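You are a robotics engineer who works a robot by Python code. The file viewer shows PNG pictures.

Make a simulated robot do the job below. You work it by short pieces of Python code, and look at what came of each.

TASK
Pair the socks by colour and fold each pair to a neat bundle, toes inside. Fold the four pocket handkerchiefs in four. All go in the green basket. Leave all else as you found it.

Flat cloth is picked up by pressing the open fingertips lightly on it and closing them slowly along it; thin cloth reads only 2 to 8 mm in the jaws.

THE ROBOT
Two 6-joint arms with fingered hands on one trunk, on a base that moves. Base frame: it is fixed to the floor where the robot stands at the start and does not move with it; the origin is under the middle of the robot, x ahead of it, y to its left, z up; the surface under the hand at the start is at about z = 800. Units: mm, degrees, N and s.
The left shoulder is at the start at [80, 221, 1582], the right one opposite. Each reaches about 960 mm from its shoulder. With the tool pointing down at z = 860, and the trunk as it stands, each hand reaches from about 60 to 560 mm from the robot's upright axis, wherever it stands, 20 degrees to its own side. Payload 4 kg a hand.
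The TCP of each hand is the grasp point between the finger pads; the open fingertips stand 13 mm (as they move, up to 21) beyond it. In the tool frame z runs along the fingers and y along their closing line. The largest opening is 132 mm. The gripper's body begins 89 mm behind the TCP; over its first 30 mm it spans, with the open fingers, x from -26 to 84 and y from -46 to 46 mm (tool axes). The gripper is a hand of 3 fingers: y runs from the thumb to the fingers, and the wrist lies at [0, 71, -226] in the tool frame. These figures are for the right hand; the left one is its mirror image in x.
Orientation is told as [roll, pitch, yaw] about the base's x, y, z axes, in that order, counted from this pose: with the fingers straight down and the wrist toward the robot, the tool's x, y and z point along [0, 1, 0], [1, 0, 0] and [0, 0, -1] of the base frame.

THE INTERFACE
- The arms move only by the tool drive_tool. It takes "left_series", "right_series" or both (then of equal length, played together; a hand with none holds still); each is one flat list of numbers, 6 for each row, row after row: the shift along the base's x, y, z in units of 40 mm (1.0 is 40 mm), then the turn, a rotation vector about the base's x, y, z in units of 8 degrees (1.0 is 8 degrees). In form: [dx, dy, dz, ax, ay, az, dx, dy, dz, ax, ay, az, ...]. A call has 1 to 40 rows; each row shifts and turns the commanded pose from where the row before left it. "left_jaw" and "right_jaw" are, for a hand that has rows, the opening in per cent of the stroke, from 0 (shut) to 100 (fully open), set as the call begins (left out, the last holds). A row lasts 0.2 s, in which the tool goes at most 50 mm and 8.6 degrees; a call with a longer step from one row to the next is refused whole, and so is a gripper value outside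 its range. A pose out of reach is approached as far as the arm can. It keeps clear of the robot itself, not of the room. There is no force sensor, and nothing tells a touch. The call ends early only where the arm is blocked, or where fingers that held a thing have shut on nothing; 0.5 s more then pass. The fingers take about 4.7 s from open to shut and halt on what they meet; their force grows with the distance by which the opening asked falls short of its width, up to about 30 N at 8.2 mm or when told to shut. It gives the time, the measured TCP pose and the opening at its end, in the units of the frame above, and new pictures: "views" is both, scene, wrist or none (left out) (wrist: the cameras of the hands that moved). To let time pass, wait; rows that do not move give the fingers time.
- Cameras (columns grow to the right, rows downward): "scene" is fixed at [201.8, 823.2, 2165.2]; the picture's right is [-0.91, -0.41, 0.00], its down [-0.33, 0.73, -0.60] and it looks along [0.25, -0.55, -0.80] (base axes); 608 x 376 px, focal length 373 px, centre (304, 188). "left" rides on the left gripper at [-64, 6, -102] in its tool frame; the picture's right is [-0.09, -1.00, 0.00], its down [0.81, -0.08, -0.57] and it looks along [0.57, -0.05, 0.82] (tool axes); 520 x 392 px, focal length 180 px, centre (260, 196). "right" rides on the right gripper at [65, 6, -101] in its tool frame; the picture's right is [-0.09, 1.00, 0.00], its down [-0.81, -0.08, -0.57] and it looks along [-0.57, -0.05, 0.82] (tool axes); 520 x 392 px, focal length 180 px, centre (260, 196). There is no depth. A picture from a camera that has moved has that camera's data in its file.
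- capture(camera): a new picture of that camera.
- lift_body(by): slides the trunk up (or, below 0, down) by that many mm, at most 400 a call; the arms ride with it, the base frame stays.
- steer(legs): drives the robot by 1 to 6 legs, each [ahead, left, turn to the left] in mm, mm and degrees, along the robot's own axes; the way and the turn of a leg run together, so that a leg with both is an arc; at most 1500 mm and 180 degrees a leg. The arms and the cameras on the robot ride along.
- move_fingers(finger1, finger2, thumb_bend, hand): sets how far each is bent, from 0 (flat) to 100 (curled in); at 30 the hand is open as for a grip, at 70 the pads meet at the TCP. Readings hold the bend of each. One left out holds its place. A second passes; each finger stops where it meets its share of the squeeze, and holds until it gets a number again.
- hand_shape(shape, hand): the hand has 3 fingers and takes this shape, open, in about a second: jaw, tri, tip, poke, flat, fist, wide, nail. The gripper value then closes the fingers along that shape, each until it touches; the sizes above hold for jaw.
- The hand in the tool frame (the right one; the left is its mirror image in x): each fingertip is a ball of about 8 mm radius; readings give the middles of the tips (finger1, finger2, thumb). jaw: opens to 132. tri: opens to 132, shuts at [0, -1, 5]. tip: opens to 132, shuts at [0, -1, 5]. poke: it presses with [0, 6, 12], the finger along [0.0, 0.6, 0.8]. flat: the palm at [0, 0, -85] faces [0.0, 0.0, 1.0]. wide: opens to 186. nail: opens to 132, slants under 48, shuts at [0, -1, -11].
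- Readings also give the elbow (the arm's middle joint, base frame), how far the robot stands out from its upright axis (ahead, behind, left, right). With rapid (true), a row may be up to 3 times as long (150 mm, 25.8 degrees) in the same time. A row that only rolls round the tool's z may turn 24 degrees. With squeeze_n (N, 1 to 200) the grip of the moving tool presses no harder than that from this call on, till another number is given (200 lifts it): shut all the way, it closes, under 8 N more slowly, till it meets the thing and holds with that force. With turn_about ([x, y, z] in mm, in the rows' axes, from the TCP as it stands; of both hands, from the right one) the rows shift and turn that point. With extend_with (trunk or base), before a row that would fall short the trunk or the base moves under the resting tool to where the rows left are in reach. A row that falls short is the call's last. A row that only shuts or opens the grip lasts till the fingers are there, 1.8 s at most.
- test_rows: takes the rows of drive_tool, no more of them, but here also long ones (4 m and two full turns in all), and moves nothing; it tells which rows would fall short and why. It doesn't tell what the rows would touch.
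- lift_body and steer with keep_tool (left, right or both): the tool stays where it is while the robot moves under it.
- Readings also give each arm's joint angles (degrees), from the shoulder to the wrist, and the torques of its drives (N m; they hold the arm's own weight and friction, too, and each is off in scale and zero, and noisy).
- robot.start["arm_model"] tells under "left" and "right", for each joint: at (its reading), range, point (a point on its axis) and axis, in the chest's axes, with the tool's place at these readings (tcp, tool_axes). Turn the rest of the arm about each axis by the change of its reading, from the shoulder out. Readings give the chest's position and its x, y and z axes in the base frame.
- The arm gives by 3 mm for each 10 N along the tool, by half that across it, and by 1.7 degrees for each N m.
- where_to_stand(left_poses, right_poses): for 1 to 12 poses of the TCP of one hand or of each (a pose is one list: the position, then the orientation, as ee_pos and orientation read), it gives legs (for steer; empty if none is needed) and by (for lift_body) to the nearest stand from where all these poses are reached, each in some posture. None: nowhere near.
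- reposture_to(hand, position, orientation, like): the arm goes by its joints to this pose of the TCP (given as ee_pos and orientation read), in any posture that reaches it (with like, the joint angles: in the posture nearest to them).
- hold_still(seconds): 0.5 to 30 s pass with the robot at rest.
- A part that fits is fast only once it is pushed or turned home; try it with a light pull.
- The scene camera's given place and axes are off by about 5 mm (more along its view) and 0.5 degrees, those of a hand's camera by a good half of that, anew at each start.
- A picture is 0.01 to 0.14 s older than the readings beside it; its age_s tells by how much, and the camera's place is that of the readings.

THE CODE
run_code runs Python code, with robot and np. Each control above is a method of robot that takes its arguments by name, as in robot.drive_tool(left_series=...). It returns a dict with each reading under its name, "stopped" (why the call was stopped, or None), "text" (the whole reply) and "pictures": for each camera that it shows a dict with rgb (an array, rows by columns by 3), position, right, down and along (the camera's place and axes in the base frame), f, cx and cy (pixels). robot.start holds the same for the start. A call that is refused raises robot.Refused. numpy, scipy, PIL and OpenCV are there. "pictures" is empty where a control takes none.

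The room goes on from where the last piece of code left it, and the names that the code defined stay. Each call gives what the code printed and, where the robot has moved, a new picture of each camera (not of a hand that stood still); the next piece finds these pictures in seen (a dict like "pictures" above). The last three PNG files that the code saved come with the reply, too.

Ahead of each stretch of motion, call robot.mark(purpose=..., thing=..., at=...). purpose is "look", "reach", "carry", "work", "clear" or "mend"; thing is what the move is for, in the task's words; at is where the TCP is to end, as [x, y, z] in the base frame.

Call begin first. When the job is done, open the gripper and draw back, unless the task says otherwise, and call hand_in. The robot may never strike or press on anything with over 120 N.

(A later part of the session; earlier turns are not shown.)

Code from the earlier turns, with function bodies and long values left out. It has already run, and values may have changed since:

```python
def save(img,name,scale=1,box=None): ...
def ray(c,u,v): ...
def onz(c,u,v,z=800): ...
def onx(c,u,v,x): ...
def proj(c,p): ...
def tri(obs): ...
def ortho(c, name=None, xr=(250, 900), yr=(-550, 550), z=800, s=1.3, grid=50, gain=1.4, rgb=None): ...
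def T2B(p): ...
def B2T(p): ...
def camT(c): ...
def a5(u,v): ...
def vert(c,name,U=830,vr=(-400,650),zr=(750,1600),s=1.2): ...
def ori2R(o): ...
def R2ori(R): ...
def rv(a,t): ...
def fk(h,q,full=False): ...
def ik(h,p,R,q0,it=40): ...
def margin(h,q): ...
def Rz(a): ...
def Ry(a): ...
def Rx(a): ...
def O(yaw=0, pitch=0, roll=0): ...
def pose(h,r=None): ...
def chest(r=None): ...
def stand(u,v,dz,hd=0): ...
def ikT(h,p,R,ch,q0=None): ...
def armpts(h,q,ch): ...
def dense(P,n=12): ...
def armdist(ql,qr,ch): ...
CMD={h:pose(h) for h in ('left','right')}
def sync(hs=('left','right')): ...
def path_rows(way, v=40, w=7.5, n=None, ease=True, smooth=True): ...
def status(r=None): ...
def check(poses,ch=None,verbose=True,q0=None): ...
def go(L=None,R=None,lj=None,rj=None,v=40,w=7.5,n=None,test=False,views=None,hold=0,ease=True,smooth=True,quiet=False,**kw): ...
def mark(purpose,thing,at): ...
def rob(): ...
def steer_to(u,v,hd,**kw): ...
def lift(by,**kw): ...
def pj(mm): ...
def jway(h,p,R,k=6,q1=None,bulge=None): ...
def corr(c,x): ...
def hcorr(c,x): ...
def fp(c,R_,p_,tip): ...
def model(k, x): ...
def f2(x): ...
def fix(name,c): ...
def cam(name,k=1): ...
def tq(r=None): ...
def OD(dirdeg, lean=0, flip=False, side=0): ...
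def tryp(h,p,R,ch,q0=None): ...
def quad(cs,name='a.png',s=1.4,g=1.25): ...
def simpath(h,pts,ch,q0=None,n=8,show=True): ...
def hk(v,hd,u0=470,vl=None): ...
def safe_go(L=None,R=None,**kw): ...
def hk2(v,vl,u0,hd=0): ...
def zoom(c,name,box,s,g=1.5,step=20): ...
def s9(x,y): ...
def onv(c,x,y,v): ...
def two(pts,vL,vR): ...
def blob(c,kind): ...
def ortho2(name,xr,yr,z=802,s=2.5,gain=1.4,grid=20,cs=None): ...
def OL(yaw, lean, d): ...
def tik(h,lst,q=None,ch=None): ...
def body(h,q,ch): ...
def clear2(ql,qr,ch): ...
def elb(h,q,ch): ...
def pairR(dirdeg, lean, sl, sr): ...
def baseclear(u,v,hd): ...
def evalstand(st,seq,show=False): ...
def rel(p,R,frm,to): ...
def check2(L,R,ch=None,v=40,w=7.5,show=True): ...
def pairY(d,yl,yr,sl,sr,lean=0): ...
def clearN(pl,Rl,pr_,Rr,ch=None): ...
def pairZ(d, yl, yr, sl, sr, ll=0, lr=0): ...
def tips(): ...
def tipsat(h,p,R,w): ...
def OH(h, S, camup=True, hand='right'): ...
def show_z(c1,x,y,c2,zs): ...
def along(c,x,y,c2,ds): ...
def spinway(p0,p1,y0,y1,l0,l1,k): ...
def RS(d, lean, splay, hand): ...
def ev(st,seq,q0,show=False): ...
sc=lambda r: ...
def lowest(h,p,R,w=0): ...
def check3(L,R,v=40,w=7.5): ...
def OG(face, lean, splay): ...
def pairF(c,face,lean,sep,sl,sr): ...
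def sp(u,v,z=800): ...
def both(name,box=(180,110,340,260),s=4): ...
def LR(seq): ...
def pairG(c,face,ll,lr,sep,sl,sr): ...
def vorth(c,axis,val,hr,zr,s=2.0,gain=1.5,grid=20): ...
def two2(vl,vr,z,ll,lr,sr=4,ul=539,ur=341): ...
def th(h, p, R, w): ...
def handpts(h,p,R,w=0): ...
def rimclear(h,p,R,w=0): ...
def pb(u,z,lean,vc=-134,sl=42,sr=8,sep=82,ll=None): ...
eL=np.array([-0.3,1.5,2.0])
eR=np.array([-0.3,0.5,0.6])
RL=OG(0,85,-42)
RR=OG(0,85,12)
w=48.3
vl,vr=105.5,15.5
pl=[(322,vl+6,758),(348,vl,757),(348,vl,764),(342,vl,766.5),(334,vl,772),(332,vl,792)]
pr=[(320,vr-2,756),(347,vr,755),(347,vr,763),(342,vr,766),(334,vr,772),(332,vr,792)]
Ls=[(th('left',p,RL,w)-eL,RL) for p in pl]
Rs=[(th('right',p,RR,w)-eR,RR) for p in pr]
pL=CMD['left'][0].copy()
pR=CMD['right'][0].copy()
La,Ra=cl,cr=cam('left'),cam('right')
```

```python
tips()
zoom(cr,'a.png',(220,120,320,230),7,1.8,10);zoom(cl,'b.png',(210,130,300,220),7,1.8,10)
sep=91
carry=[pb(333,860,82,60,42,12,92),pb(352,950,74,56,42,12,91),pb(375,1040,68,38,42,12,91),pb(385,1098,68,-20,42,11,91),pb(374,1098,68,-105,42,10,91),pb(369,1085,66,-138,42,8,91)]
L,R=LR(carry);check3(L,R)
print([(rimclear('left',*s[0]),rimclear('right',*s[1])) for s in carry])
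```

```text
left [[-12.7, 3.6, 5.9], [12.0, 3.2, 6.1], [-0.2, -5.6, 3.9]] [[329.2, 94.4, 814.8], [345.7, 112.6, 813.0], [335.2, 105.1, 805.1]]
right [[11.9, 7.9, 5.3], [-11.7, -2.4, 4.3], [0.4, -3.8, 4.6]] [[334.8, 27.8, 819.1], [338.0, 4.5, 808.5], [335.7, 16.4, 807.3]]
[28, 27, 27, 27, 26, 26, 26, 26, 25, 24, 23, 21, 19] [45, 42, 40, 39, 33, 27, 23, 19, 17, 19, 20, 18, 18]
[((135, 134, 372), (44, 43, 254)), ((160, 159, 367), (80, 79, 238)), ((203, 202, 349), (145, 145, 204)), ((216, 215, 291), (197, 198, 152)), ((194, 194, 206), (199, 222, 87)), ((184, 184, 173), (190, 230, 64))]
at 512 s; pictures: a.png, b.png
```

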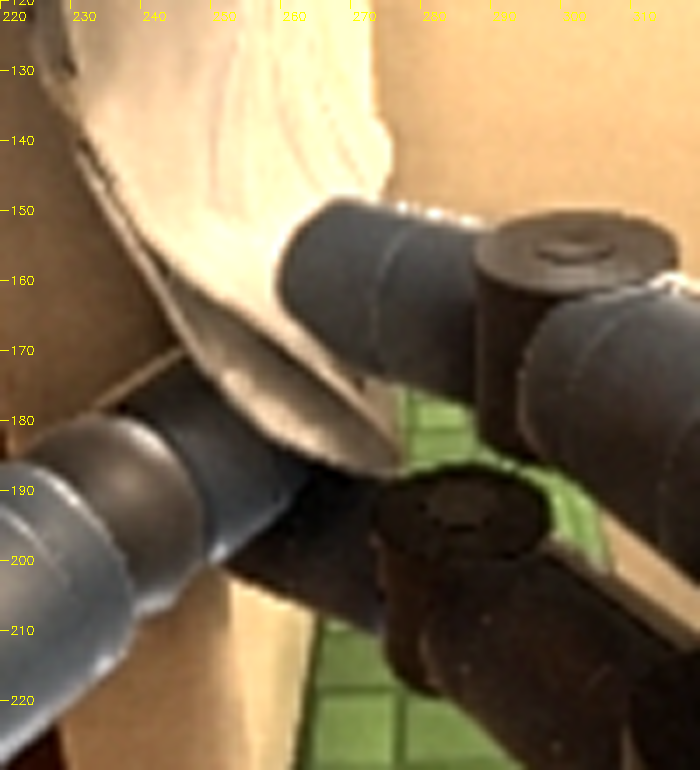

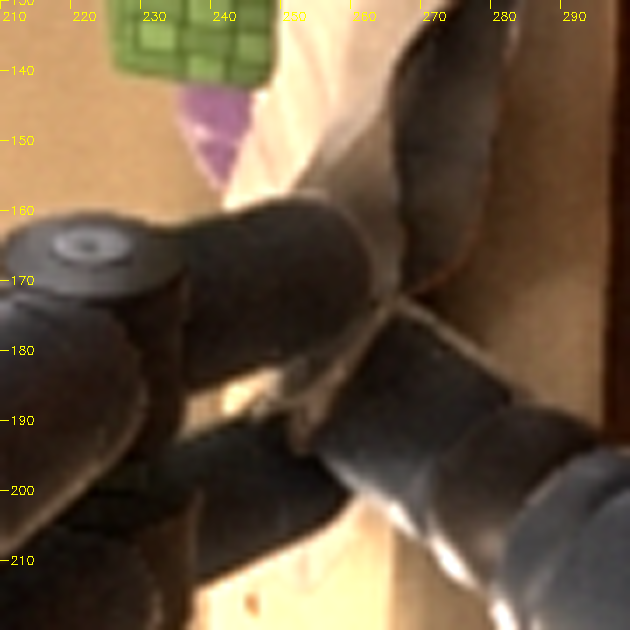

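```python
L,R=LR(carry[:4])
mark('carry','white handkerchief',(385,-20,1098))
r=safe_go(L,R,v=36)
La,Ra=cl,cr=cam('left'),cam('right');cs=cam('scene',3)
quad([cl,cr],'a.png');tips()
zoom(cs,'b.png',(280,140,420,260),6,1.4)
```

```text
t 515.8 stopped None
  left [ 386.2   26.1 1098.2] err [1.2 0.6 0.2] rot err 0.2 w 0.0 bend [71.0, 72.0, 70.0] q [-36, -16, 0, 126, 4, -74, 19]
  right [ 385.9  -65.  1097.9] err [ 0.9  0.5 -0.1] rot err 0.2 w 0.0 bend [70.0, 74.0, 70.0] q [0, -16, 0, 130, 16, -90, -24]
left [[-12.7, 3.6, 5.9], [12.0, 3.2, 6.1], [-0.2, -4.9, 2.8]] [[383.8, 12.7, 1103.1], [399.0, 31.0, 1096.5], [386.2, 24.1, 1092.9]]
right [[11.9, 7.9, 5.3], [-11.7, -2.4, 4.3], [0.4, -3.8, 4.6]] [[391.5, -52.2, 1104.1], [391.0, -75.6, 1093.3], [388.6, -63.7, 1092.7]]
at 517 s; pictures: scene, right, left, a.png, b.png
```

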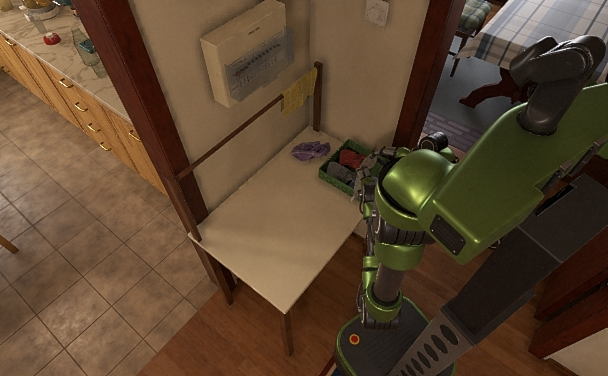

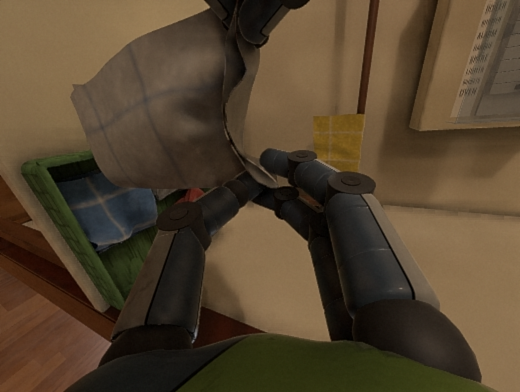

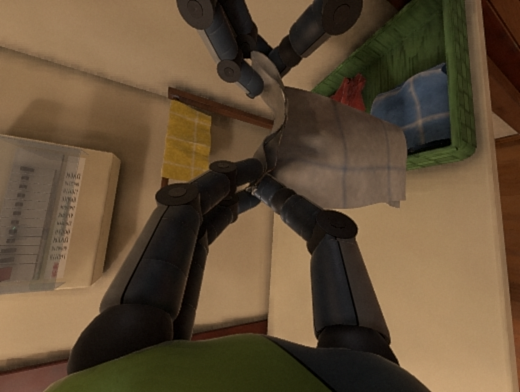

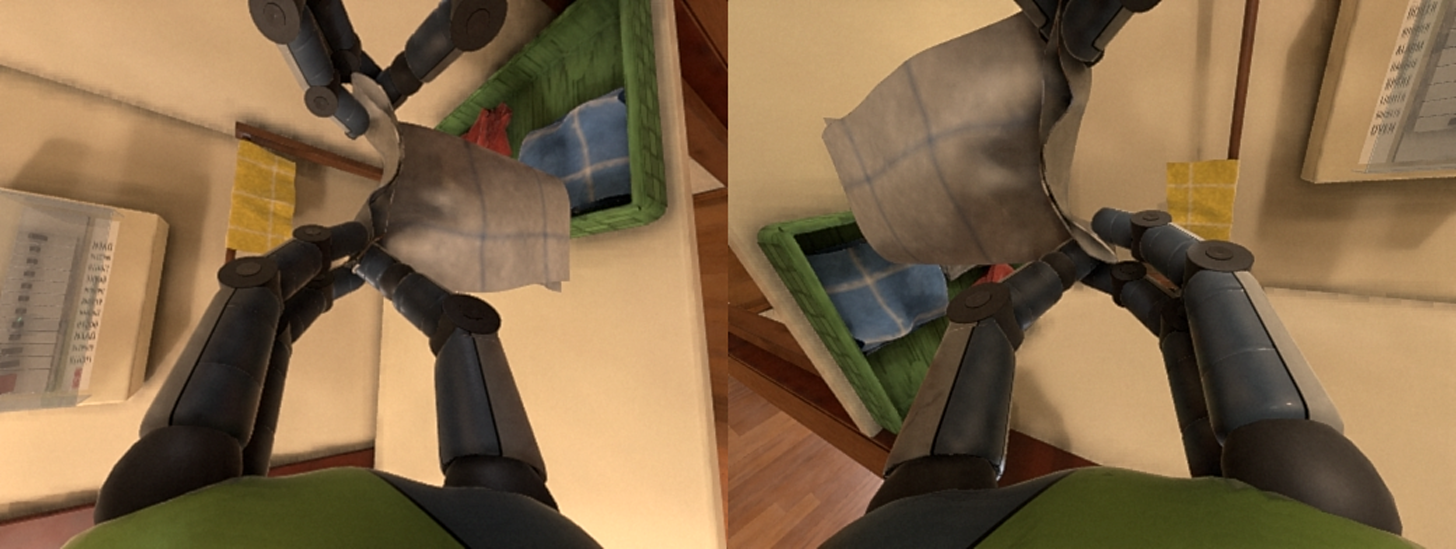

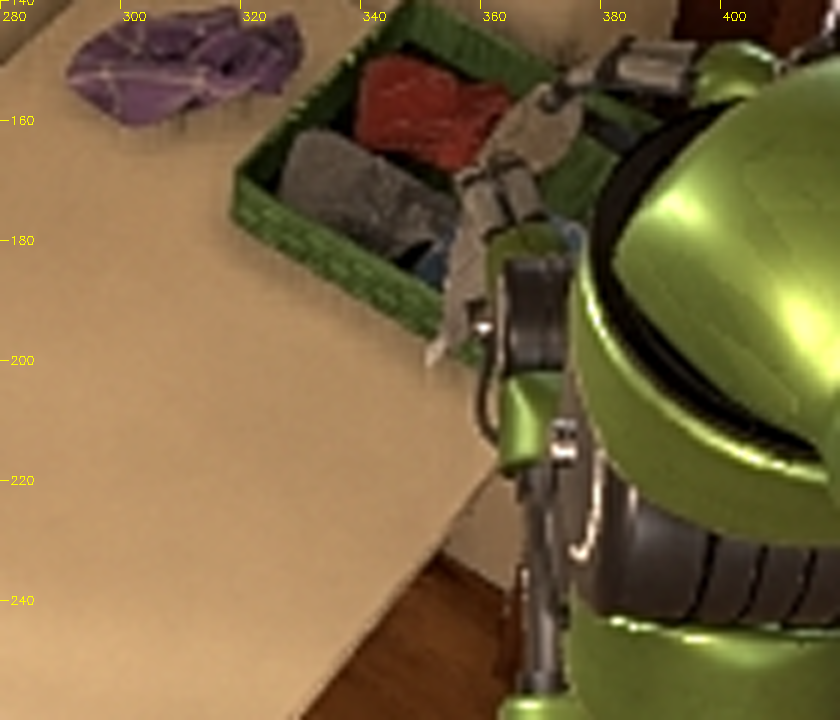

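```python
print(tri([(cl,406,200),(cr,70,96)]));print(tri([(cl,400,208),(cr,73,85)]));print(tri([(cl,405,131),(cr,101,169)]))
print(tri([(cl,400,208),(cs,351.5,201)]))
zoom(cl,'a.png',(330,30,490,220),5,1.7,10);zoom(cr,'b.png',(10,70,200,280),4,1.9,10)
```

```text
(array([404.94145667,  11.20990626, 874.68917026]), [np.float64(1.4442652934564522), np.float64(1.4442652934563032)])
(array([411.31596682,  21.70479519, 876.13451414]), [np.float64(1.367412385271706), np.float64(1.3674123852715845)])
(array([381.52871436, -61.20714856, 921.45760094]), [np.float64(1.583977612820901), np.float64(1.5839776128211083)])
(array([408.95288146,  21.5451758 , 881.08021068]), [np.float64(1.5773871622980398), np.float64(1.5773871622981293)])
at 517 s; pictures: a.png, b.png
```

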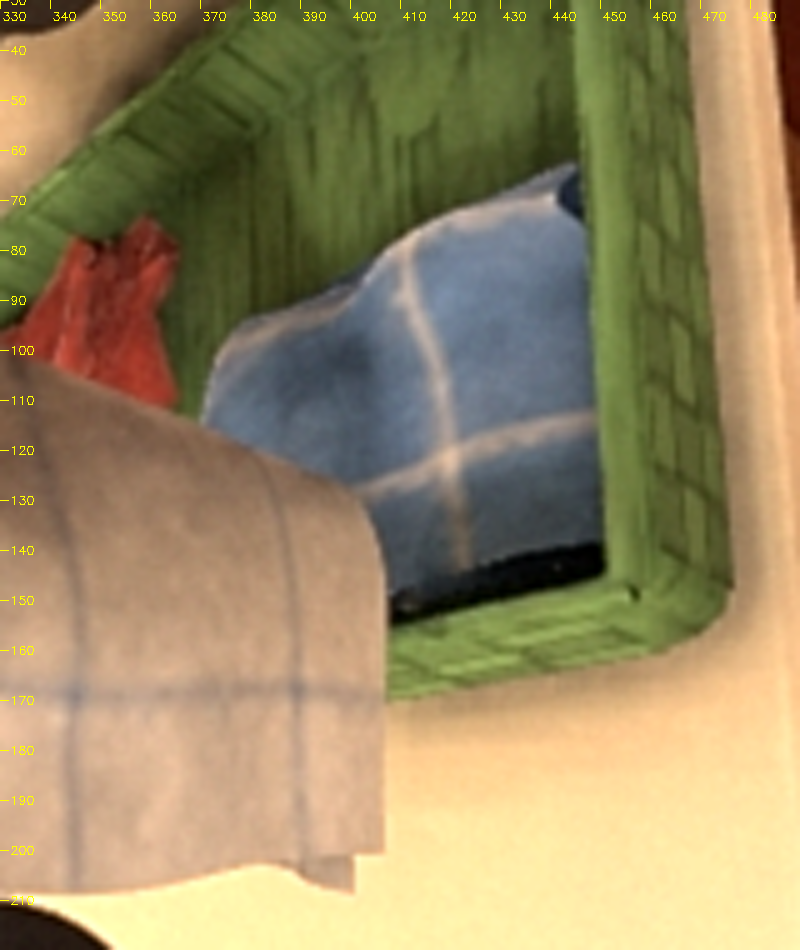

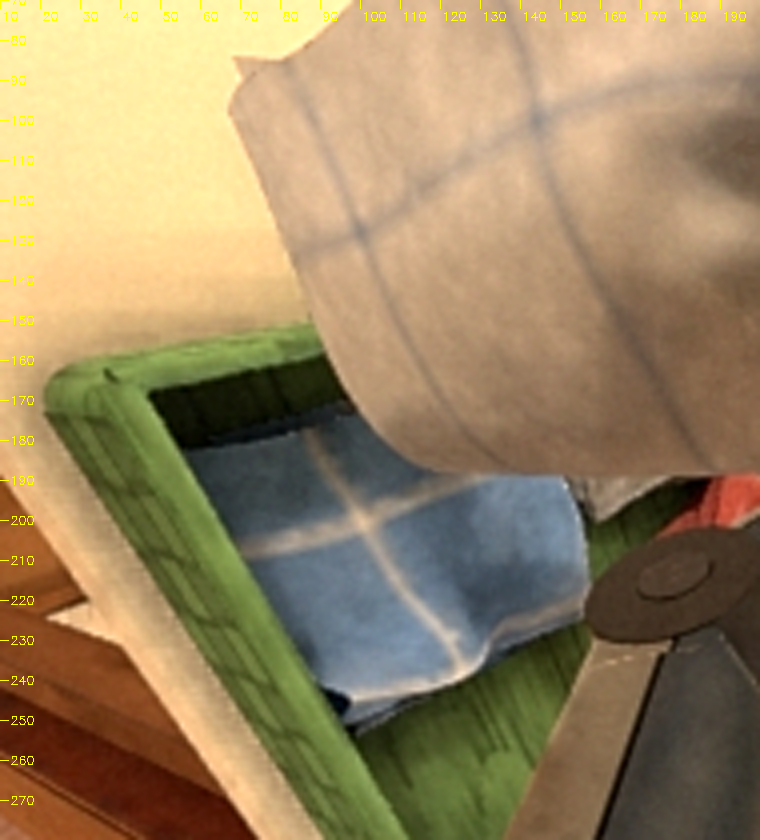

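```python
print('x1',tri([(cl,389,169),(cr,100,129)]));print('x2',tri([(cl,345.5,168.5),(cr,144,101)]))
print('blue top',tri([(cl,420,122),(cr,100,200)]));print('blue',tri([(cl,411,78),(cr,126,238)]))
for z in (870,880): print(z,onz(cl,403,133,z).round(),onz(cr,103,178,z).round(),onz(cr,110,186,z).round())
ortho2('a.png',(340,540),(-300,60),z=876,s=2.2,cs=(cl,cr))
```

```text
x1 (array([402.32709893, -23.65852331, 912.04412407]), [np.float64(0.16100810131393917), np.float64(0.1610081013143229)])
x2 (array([395.80833838,  -7.26352112, 997.82708133]), [np.float64(0.8462882743412078), np.float64(0.8462882743409036)])
blue top (array([ 416.26155901, -124.63257425,  802.33784411]), [np.float64(0.5852434005331048), np.float64(0.5852434005329468)])
blue (array([ 416.41574248, -193.76720735,  824.51346486]), [np.float64(0.553640437008166), np.float64(0.5536404370082729)])
870 [407. -84. 870.] [404. -80. 870.] [407. -93. 870.]
880 [402. -79. 880.] [400. -78. 880.] [403. -90. 880.]
at 517 s; pictures: a.png
```

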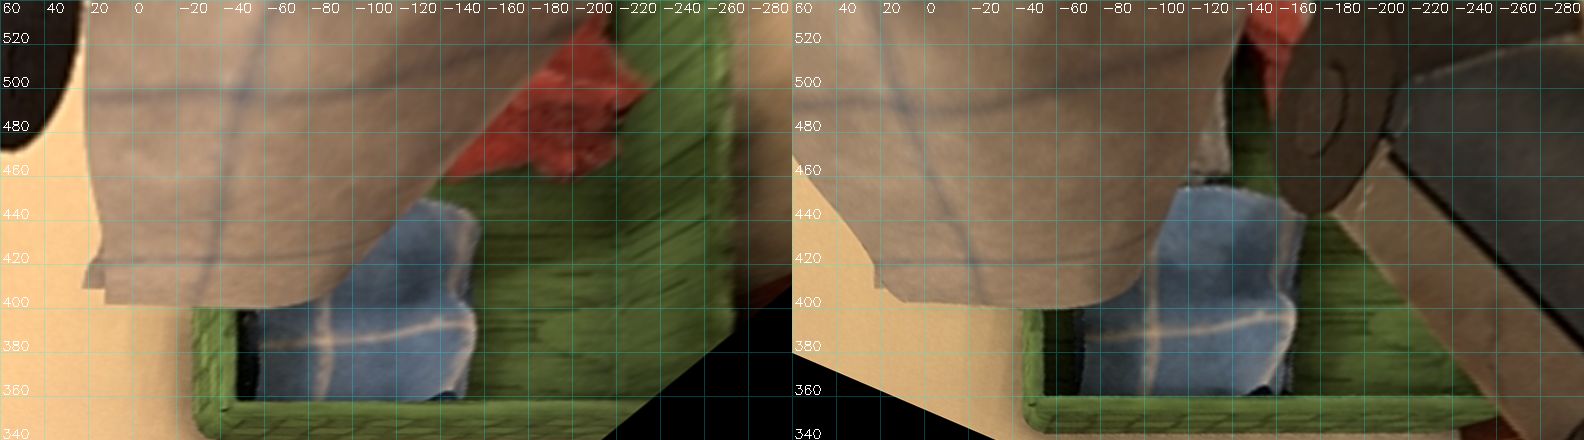

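```python
La,Ra=cl,cr=cam('left'),cam('right')
ortho2('a.png',(340,540),(-300,60),z=876,s=2.2,cs=(cl,cr));quad([cl,cr],'b.png')
```

```text
at 517 s; pictures: a.png, b.png
```

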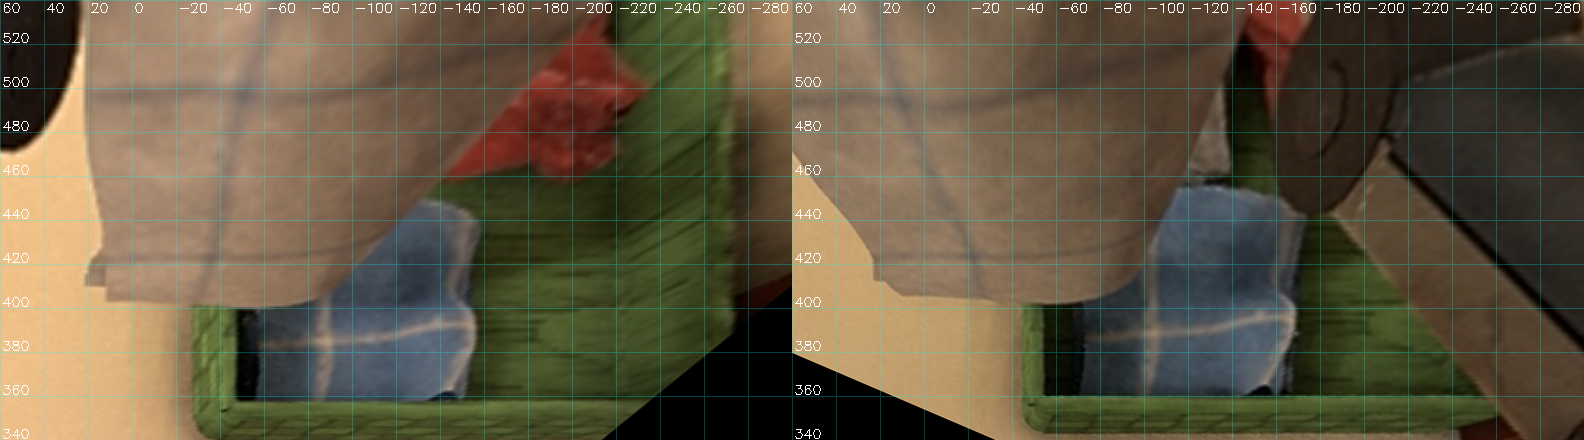

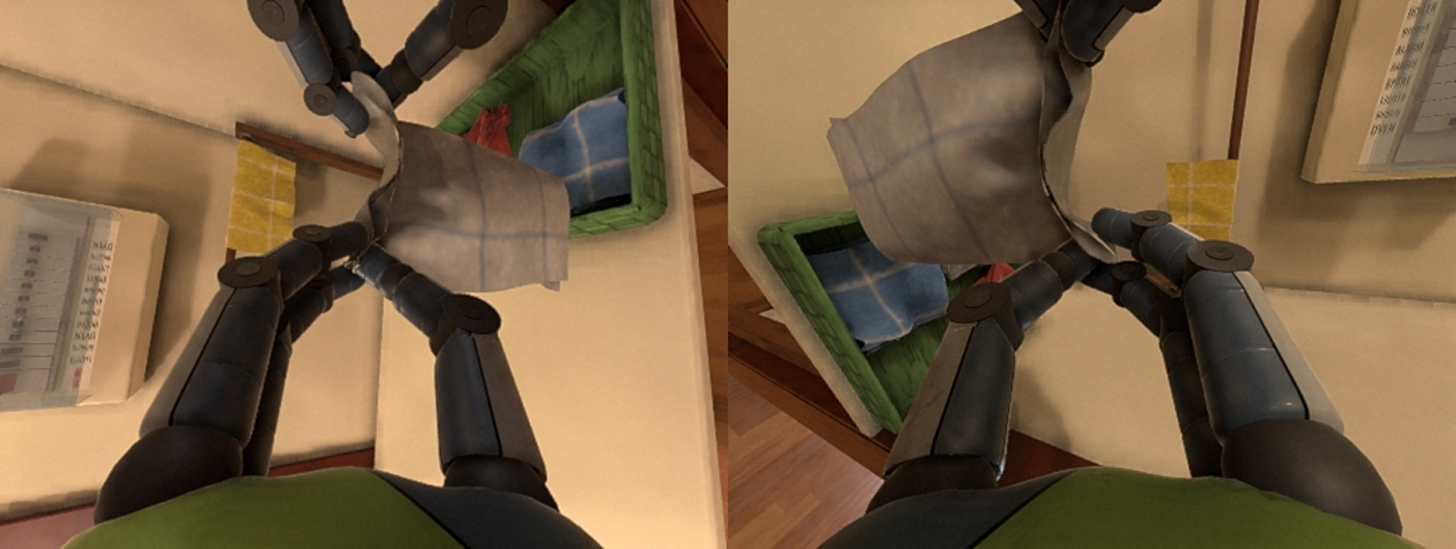

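```python
def pw(u,z,lean,vc=-137,sl=42,sr=8,sep=91,dl=(0,0,7)):
    a,b=pb(u,z,lean,vc,sl,sr,sep);return ((np.array(a[0],float)+dl,a[1]),b)
seq=[pw(378,1098,68,-95,sr=10,dl=(0,0,4)),pw(370,1090,66,-134),pw(363,1064,65)]
L,R=LR(seq);check3(L,R);print([(rimclear('left',*s[0]),rimclear('right',*s[1])) for s in seq])
mark('carry','white handkerchief',(363,-137,1064))
r=safe_go(L,R,v=26,hold=2)
La,Ra=cl,cr=cam('left'),cam('right')
ortho2('a.png',(330,540),(-300,-20),z=840,s=2.5,cs=(cl,cr));quad([cl,cr],'b.png')
```

```text
[24, 23, 22, 19, 19] [18, 20, 18, 17, 20]
[((199, 199, 216), (199, 218, 95)), ((195, 195, 177), (195, 232, 67)), ((172, 173, 174), (172, 215, 68))]
t 519.8 stopped None
  left [ 364.6  -91.2 1070.9] err [ 1.6  0.3 -0.1] rot err 0.1 w 0.0 bend [71.0, 72.0, 70.0] q [-49, -2, 0, 110, -2, -73, 32]
  right [ 363.6 -182.3 1063.9] err [ 0.6  0.2 -0.1] rot err 0.4 w 0.0 bend [70.0, 74.0, 70.0] q [21, -11, 0, 122, 20, -94, -41]
at 520 s; pictures: scene, right, left, a.png, b.png
```

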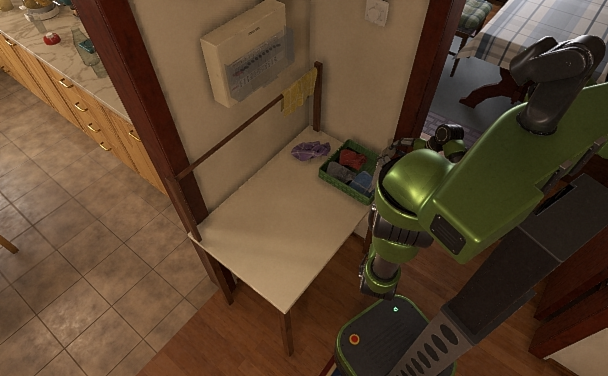

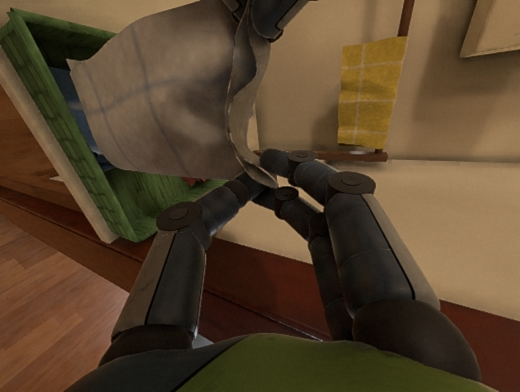

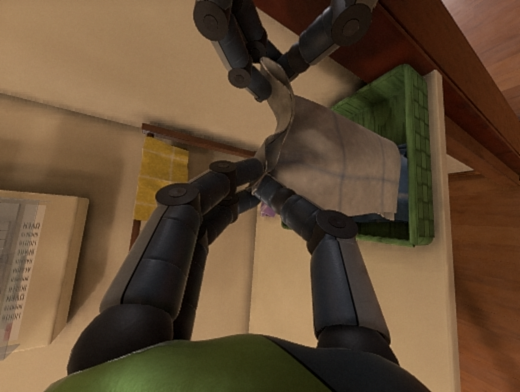

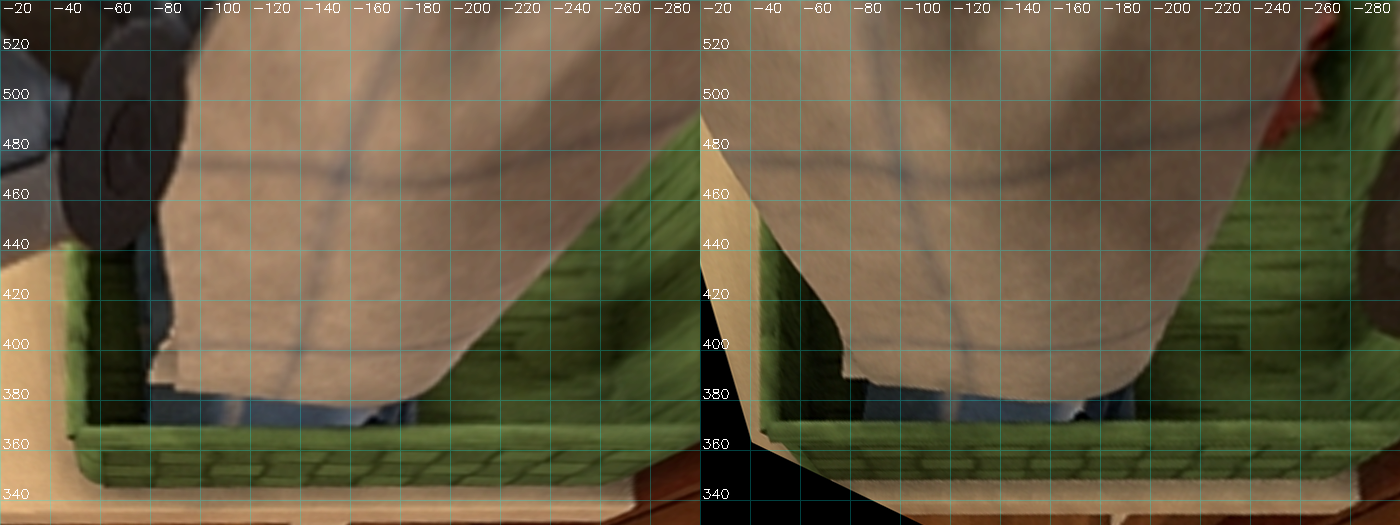

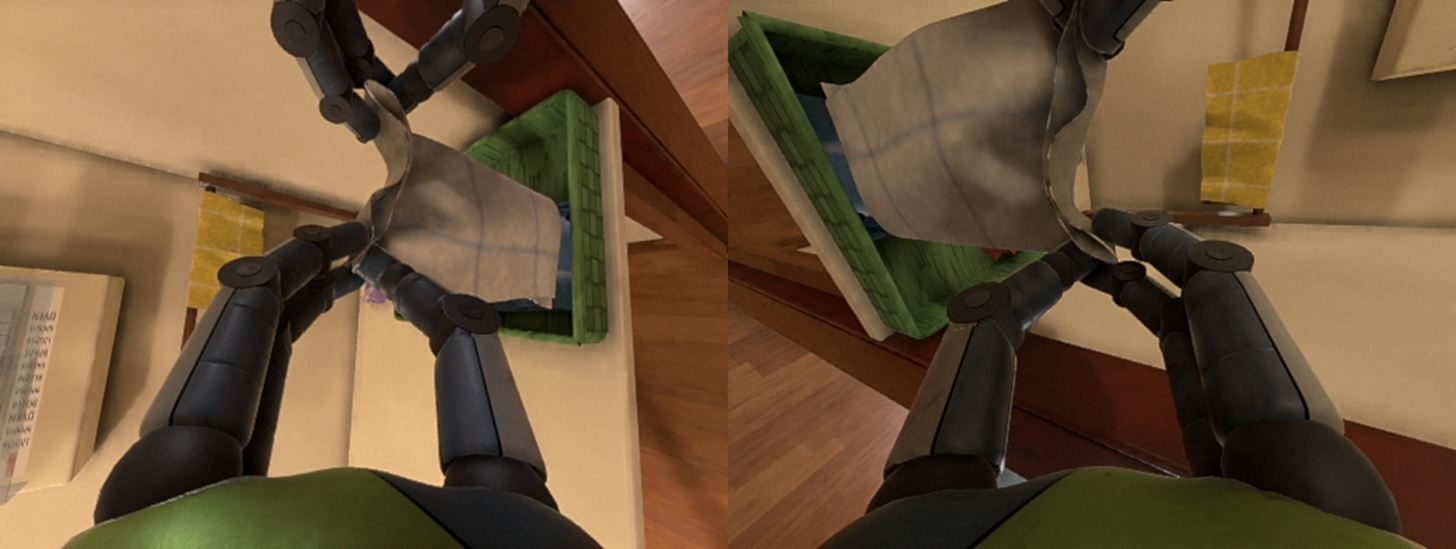

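```python
down=[pw(354,1047,63)]
lay=[pw(352,1037,63),pw(362,1025,62),pw(398,1003,59,dl=(1,0,7)),pw(458,963,54,dl=(3,0,6)),pw(518,921,50,dl=(4,0,5)),pw(544,902,48,dl=(5,0,5))]
L,R=LR(down+lay);check3(L,R,v=30);print([(rimclear('left',*s[0]),rimclear('right',*s[1])) for s in lay])
mark('work','white handkerchief',(544,-137,902))
r=safe_go(L,R,v=30)
La,Ra=cl,cr=cam('left'),cam('right')
ortho2('a.png',(330,600),(-300,-20),z=820,s=2.5,cs=(cl,cr));quad([cl,cr],'b.png')
```

```text
[19, 19, 19, 19, 19, 19, 19, 19, 19, 19, 19] [20, 22, 23, 24, 25, 26, 27, 29, 31, 34, 35]
[((152, 152, 174), (153, 198, 71)), ((138, 138, 174), (139, 188, 67)), ((112, 112, 174), (112, 169, 48)), ((83, 76, 174), (79, 146, 11)), ((96, 37, 174), (87, 123, 11)), ((114, 20, 174), (102, 114, 11))]
t 522.7 stopped None
  left [549.6 -89.9 907.3] err [0.6 1.6 0.3] rot err 0.1 w 0.0 bend [71.0, 72.0, 70.0] q [-24, 21, 0, 58, 27, -60, 2]
  right [ 544.6 -181.8  902.3] err [0.6 0.7 0.3] rot err 0.2 w 0.0 bend [70.0, 74.0, 70.0] q [4, 20, 0, 66, 8, -80, -29]
at 523 s; pictures: scene, right, left, a.png, b.png
```

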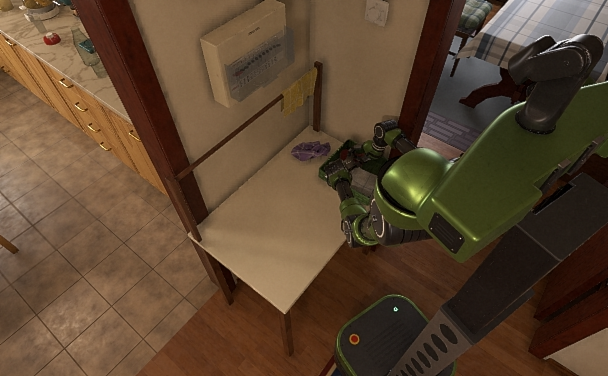

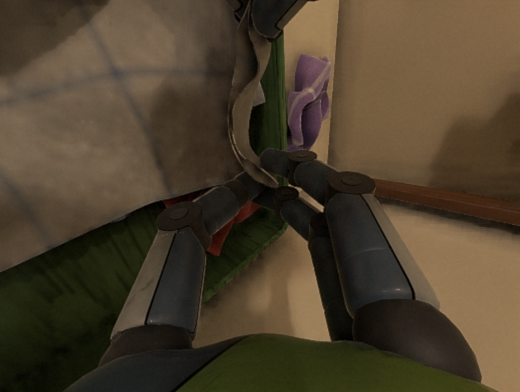

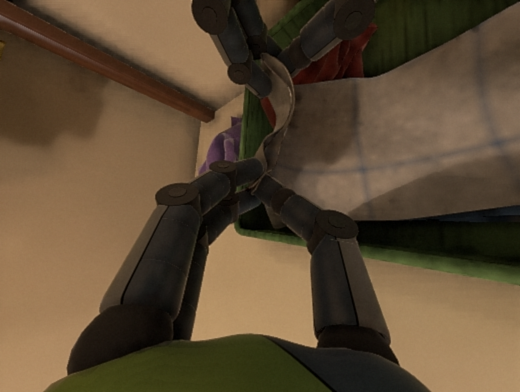

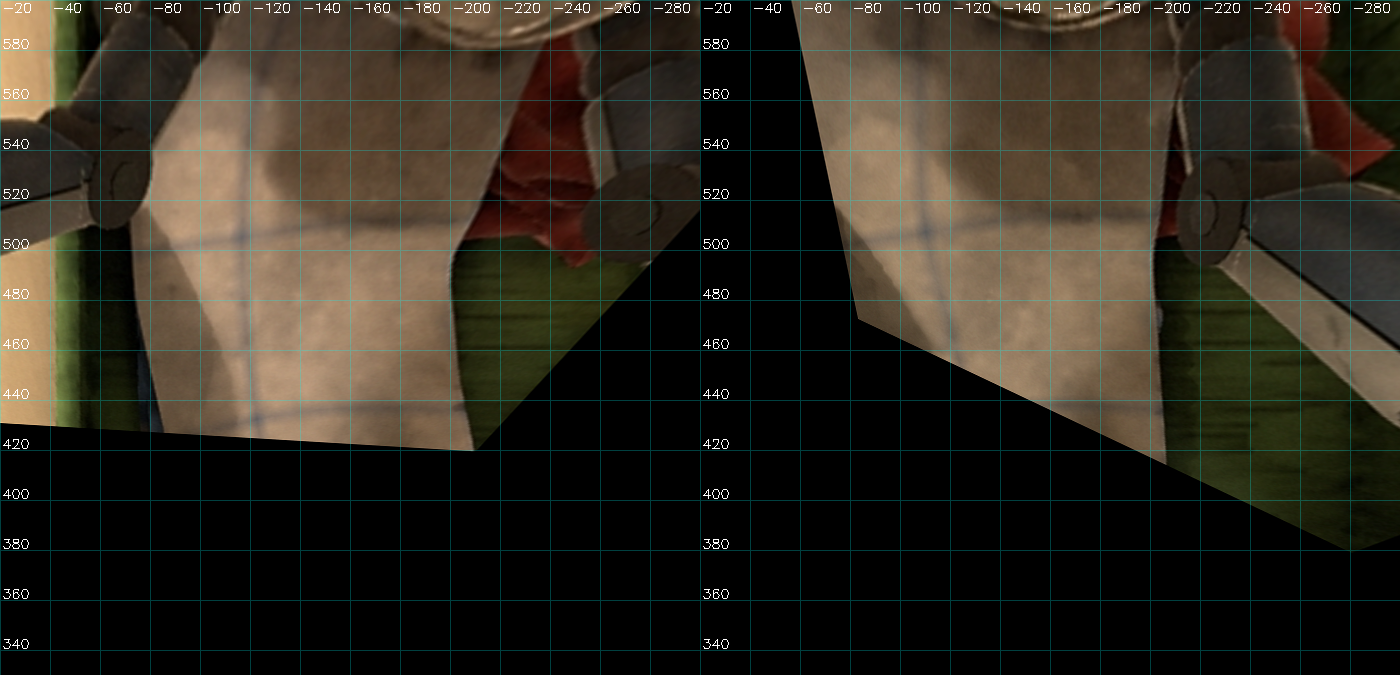

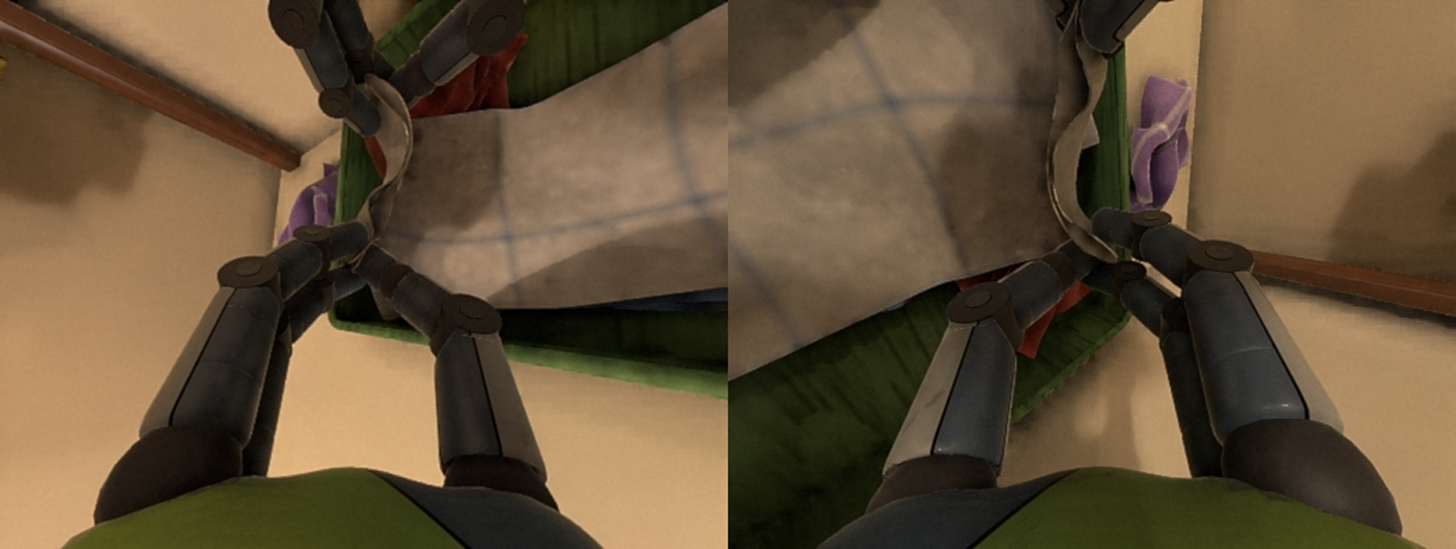

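```python
ret=[pw(522,912,45,dl=(3,0,6)),pw(494,912,40,-138,dl=(0,0,7)),pw(468,901,33,-140,43,7,dl=(-3,0,6)),pw(448,890,27,-142,44,6,dl=(-5,0,4))]
fin=[pw(431,880,20,-144,45,5,dl=(-6,0,2))]
L,R=LR(ret+fin);check3(L,R,v=24);print([(rimclear('left',*s[0]),rimclear('right',*s[1])) for s in ret+fin])
print([(lowest('left',*s[0]),lowest('right',*s[1])) for s in fin])
L,R=LR(ret)
mark('work','white handkerchief',(431,-144,880))
r=safe_go(L,R,v=24)
La,Ra=cl,cr=cam('left'),cam('right')
ortho2('a.png',(330,600),(-300,-20),z=820,s=2.5,cs=(cl,cr),gain=1.8);quad([cl,cr],'b.png',g=1.6)
```

```text
[19, 19, 20, 20, 20, 20, 20] [32, 27, 22, 18, 14, 10, 8]
[((96, 34, 174), (88, 118, 11)), ((72, 40, 173), (68, 119, 10)), ((48, 35, 171), (48, 116, 12)), ((30, 29, 169), (36, 114, 14)), ((21, 24, 167), (28, 114, 16))]
[((np.float64(865.4), 0), (np.float64(865.5), 2))]
t 524.6 stopped None
  left [443.9 -95.3 894. ] err [0.9 1.2 0. ] rot err 0.4 w 0.0 bend [71.0, 72.0, 70.0] q [-27, 16, 0, 66, 39, -74, 11]
  right [ 448.2 -186.9  890.3] err [0.2 0.6 0.3] rot err 0.1 w 0.0 bend [70.0, 74.0, 70.0] q [4, 16, 0, 74, -1, -104, -26]
at 525 s; pictures: scene, right, left, a.png, b.png
```

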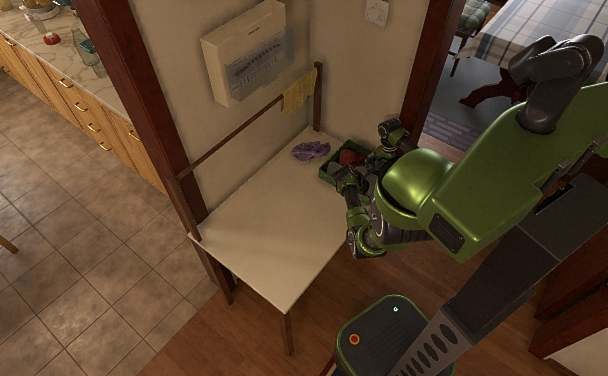

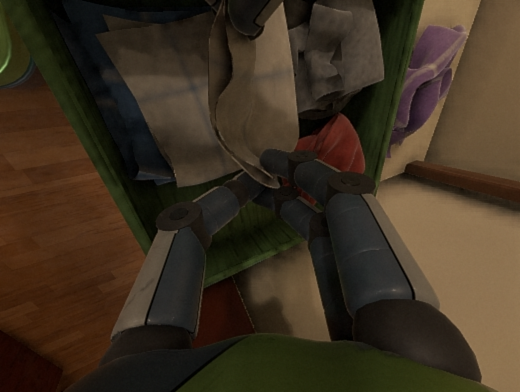

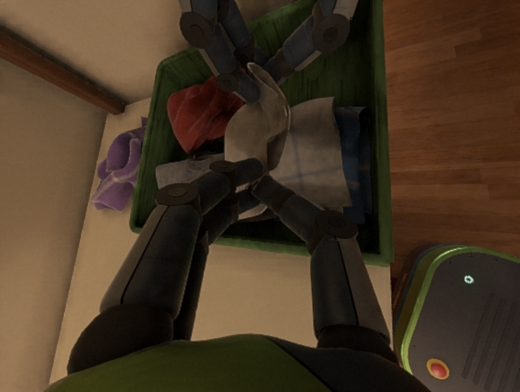

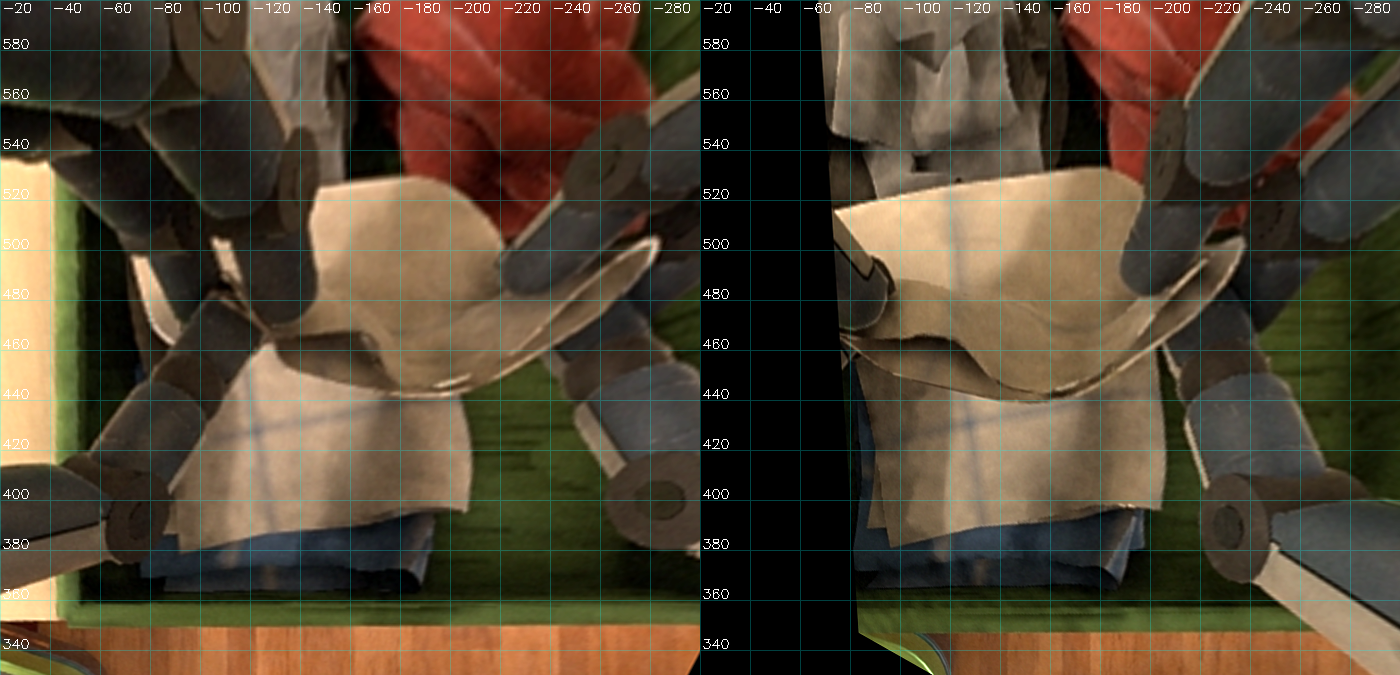

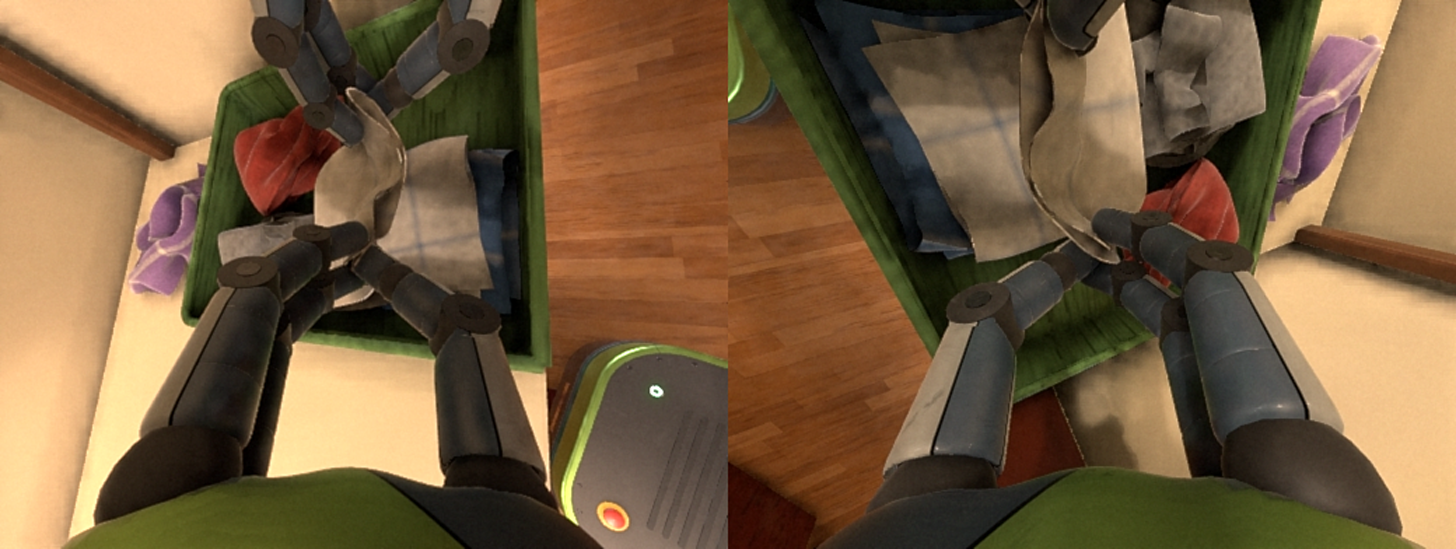

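```python
fin=[pw(432,873,20,-148,45,5,dl=(-11,0,2))]
up=[pw(424,886,24,-147,45,5,sep=93,dl=(-10,0,2)),pw(410,930,38,-140,44,7,sep=98,dl=(-8,0,2))]
L,R=LR(fin+up);check3(L,R,v=24);print([(rimclear('left',*s[0],21),rimclear('right',*s[1],21)) for s in fin+up])
L,R=LR(fin);safe_go(L,R,v=12,quiet=True)
mark('clear','white handkerchief',(410,-140,930))
go(L=[(None,None)],R=[(None,None)],lj=16,rj=16,hold=3,quiet=True)
L,R=LR(up);r=safe_go(L,R,v=22)
La,Ra=cl,cr=cam('left'),cam('right')
ortho2('a.png',(330,600),(-300,-20),z=825,s=2.5,cs=(cl,cr),gain=1.8);quad([cl,cr],'b.png',g=1.6)
```

```text
[20, 21, 25, 28, 29] [12, 10, 10, 12, 13]
[((8, 18, 163), (16, 117, 12)), ((16, 25, 165), (21, 120, 12)), ((49, 52, 175), (50, 136, 8))]
t 529.0 stopped None
  left [403.5 -89.9 932.2] err [1.5 1.1 0.2] rot err 0.2 w 22.4 bend [64.0, 64.0, 63.0] q [-33, 6, 0, 84, 29, -71, 18]
  right [ 410.5 -188.2  929.7] err [ 0.5  0.8 -0.3] rot err 0.1 w 21.7 bend [63.0, 64.0, 63.0] q [9, 5, 0, 93, 4, -102, -32]
at 529 s; pictures: scene, right, left, a.png, b.png
```

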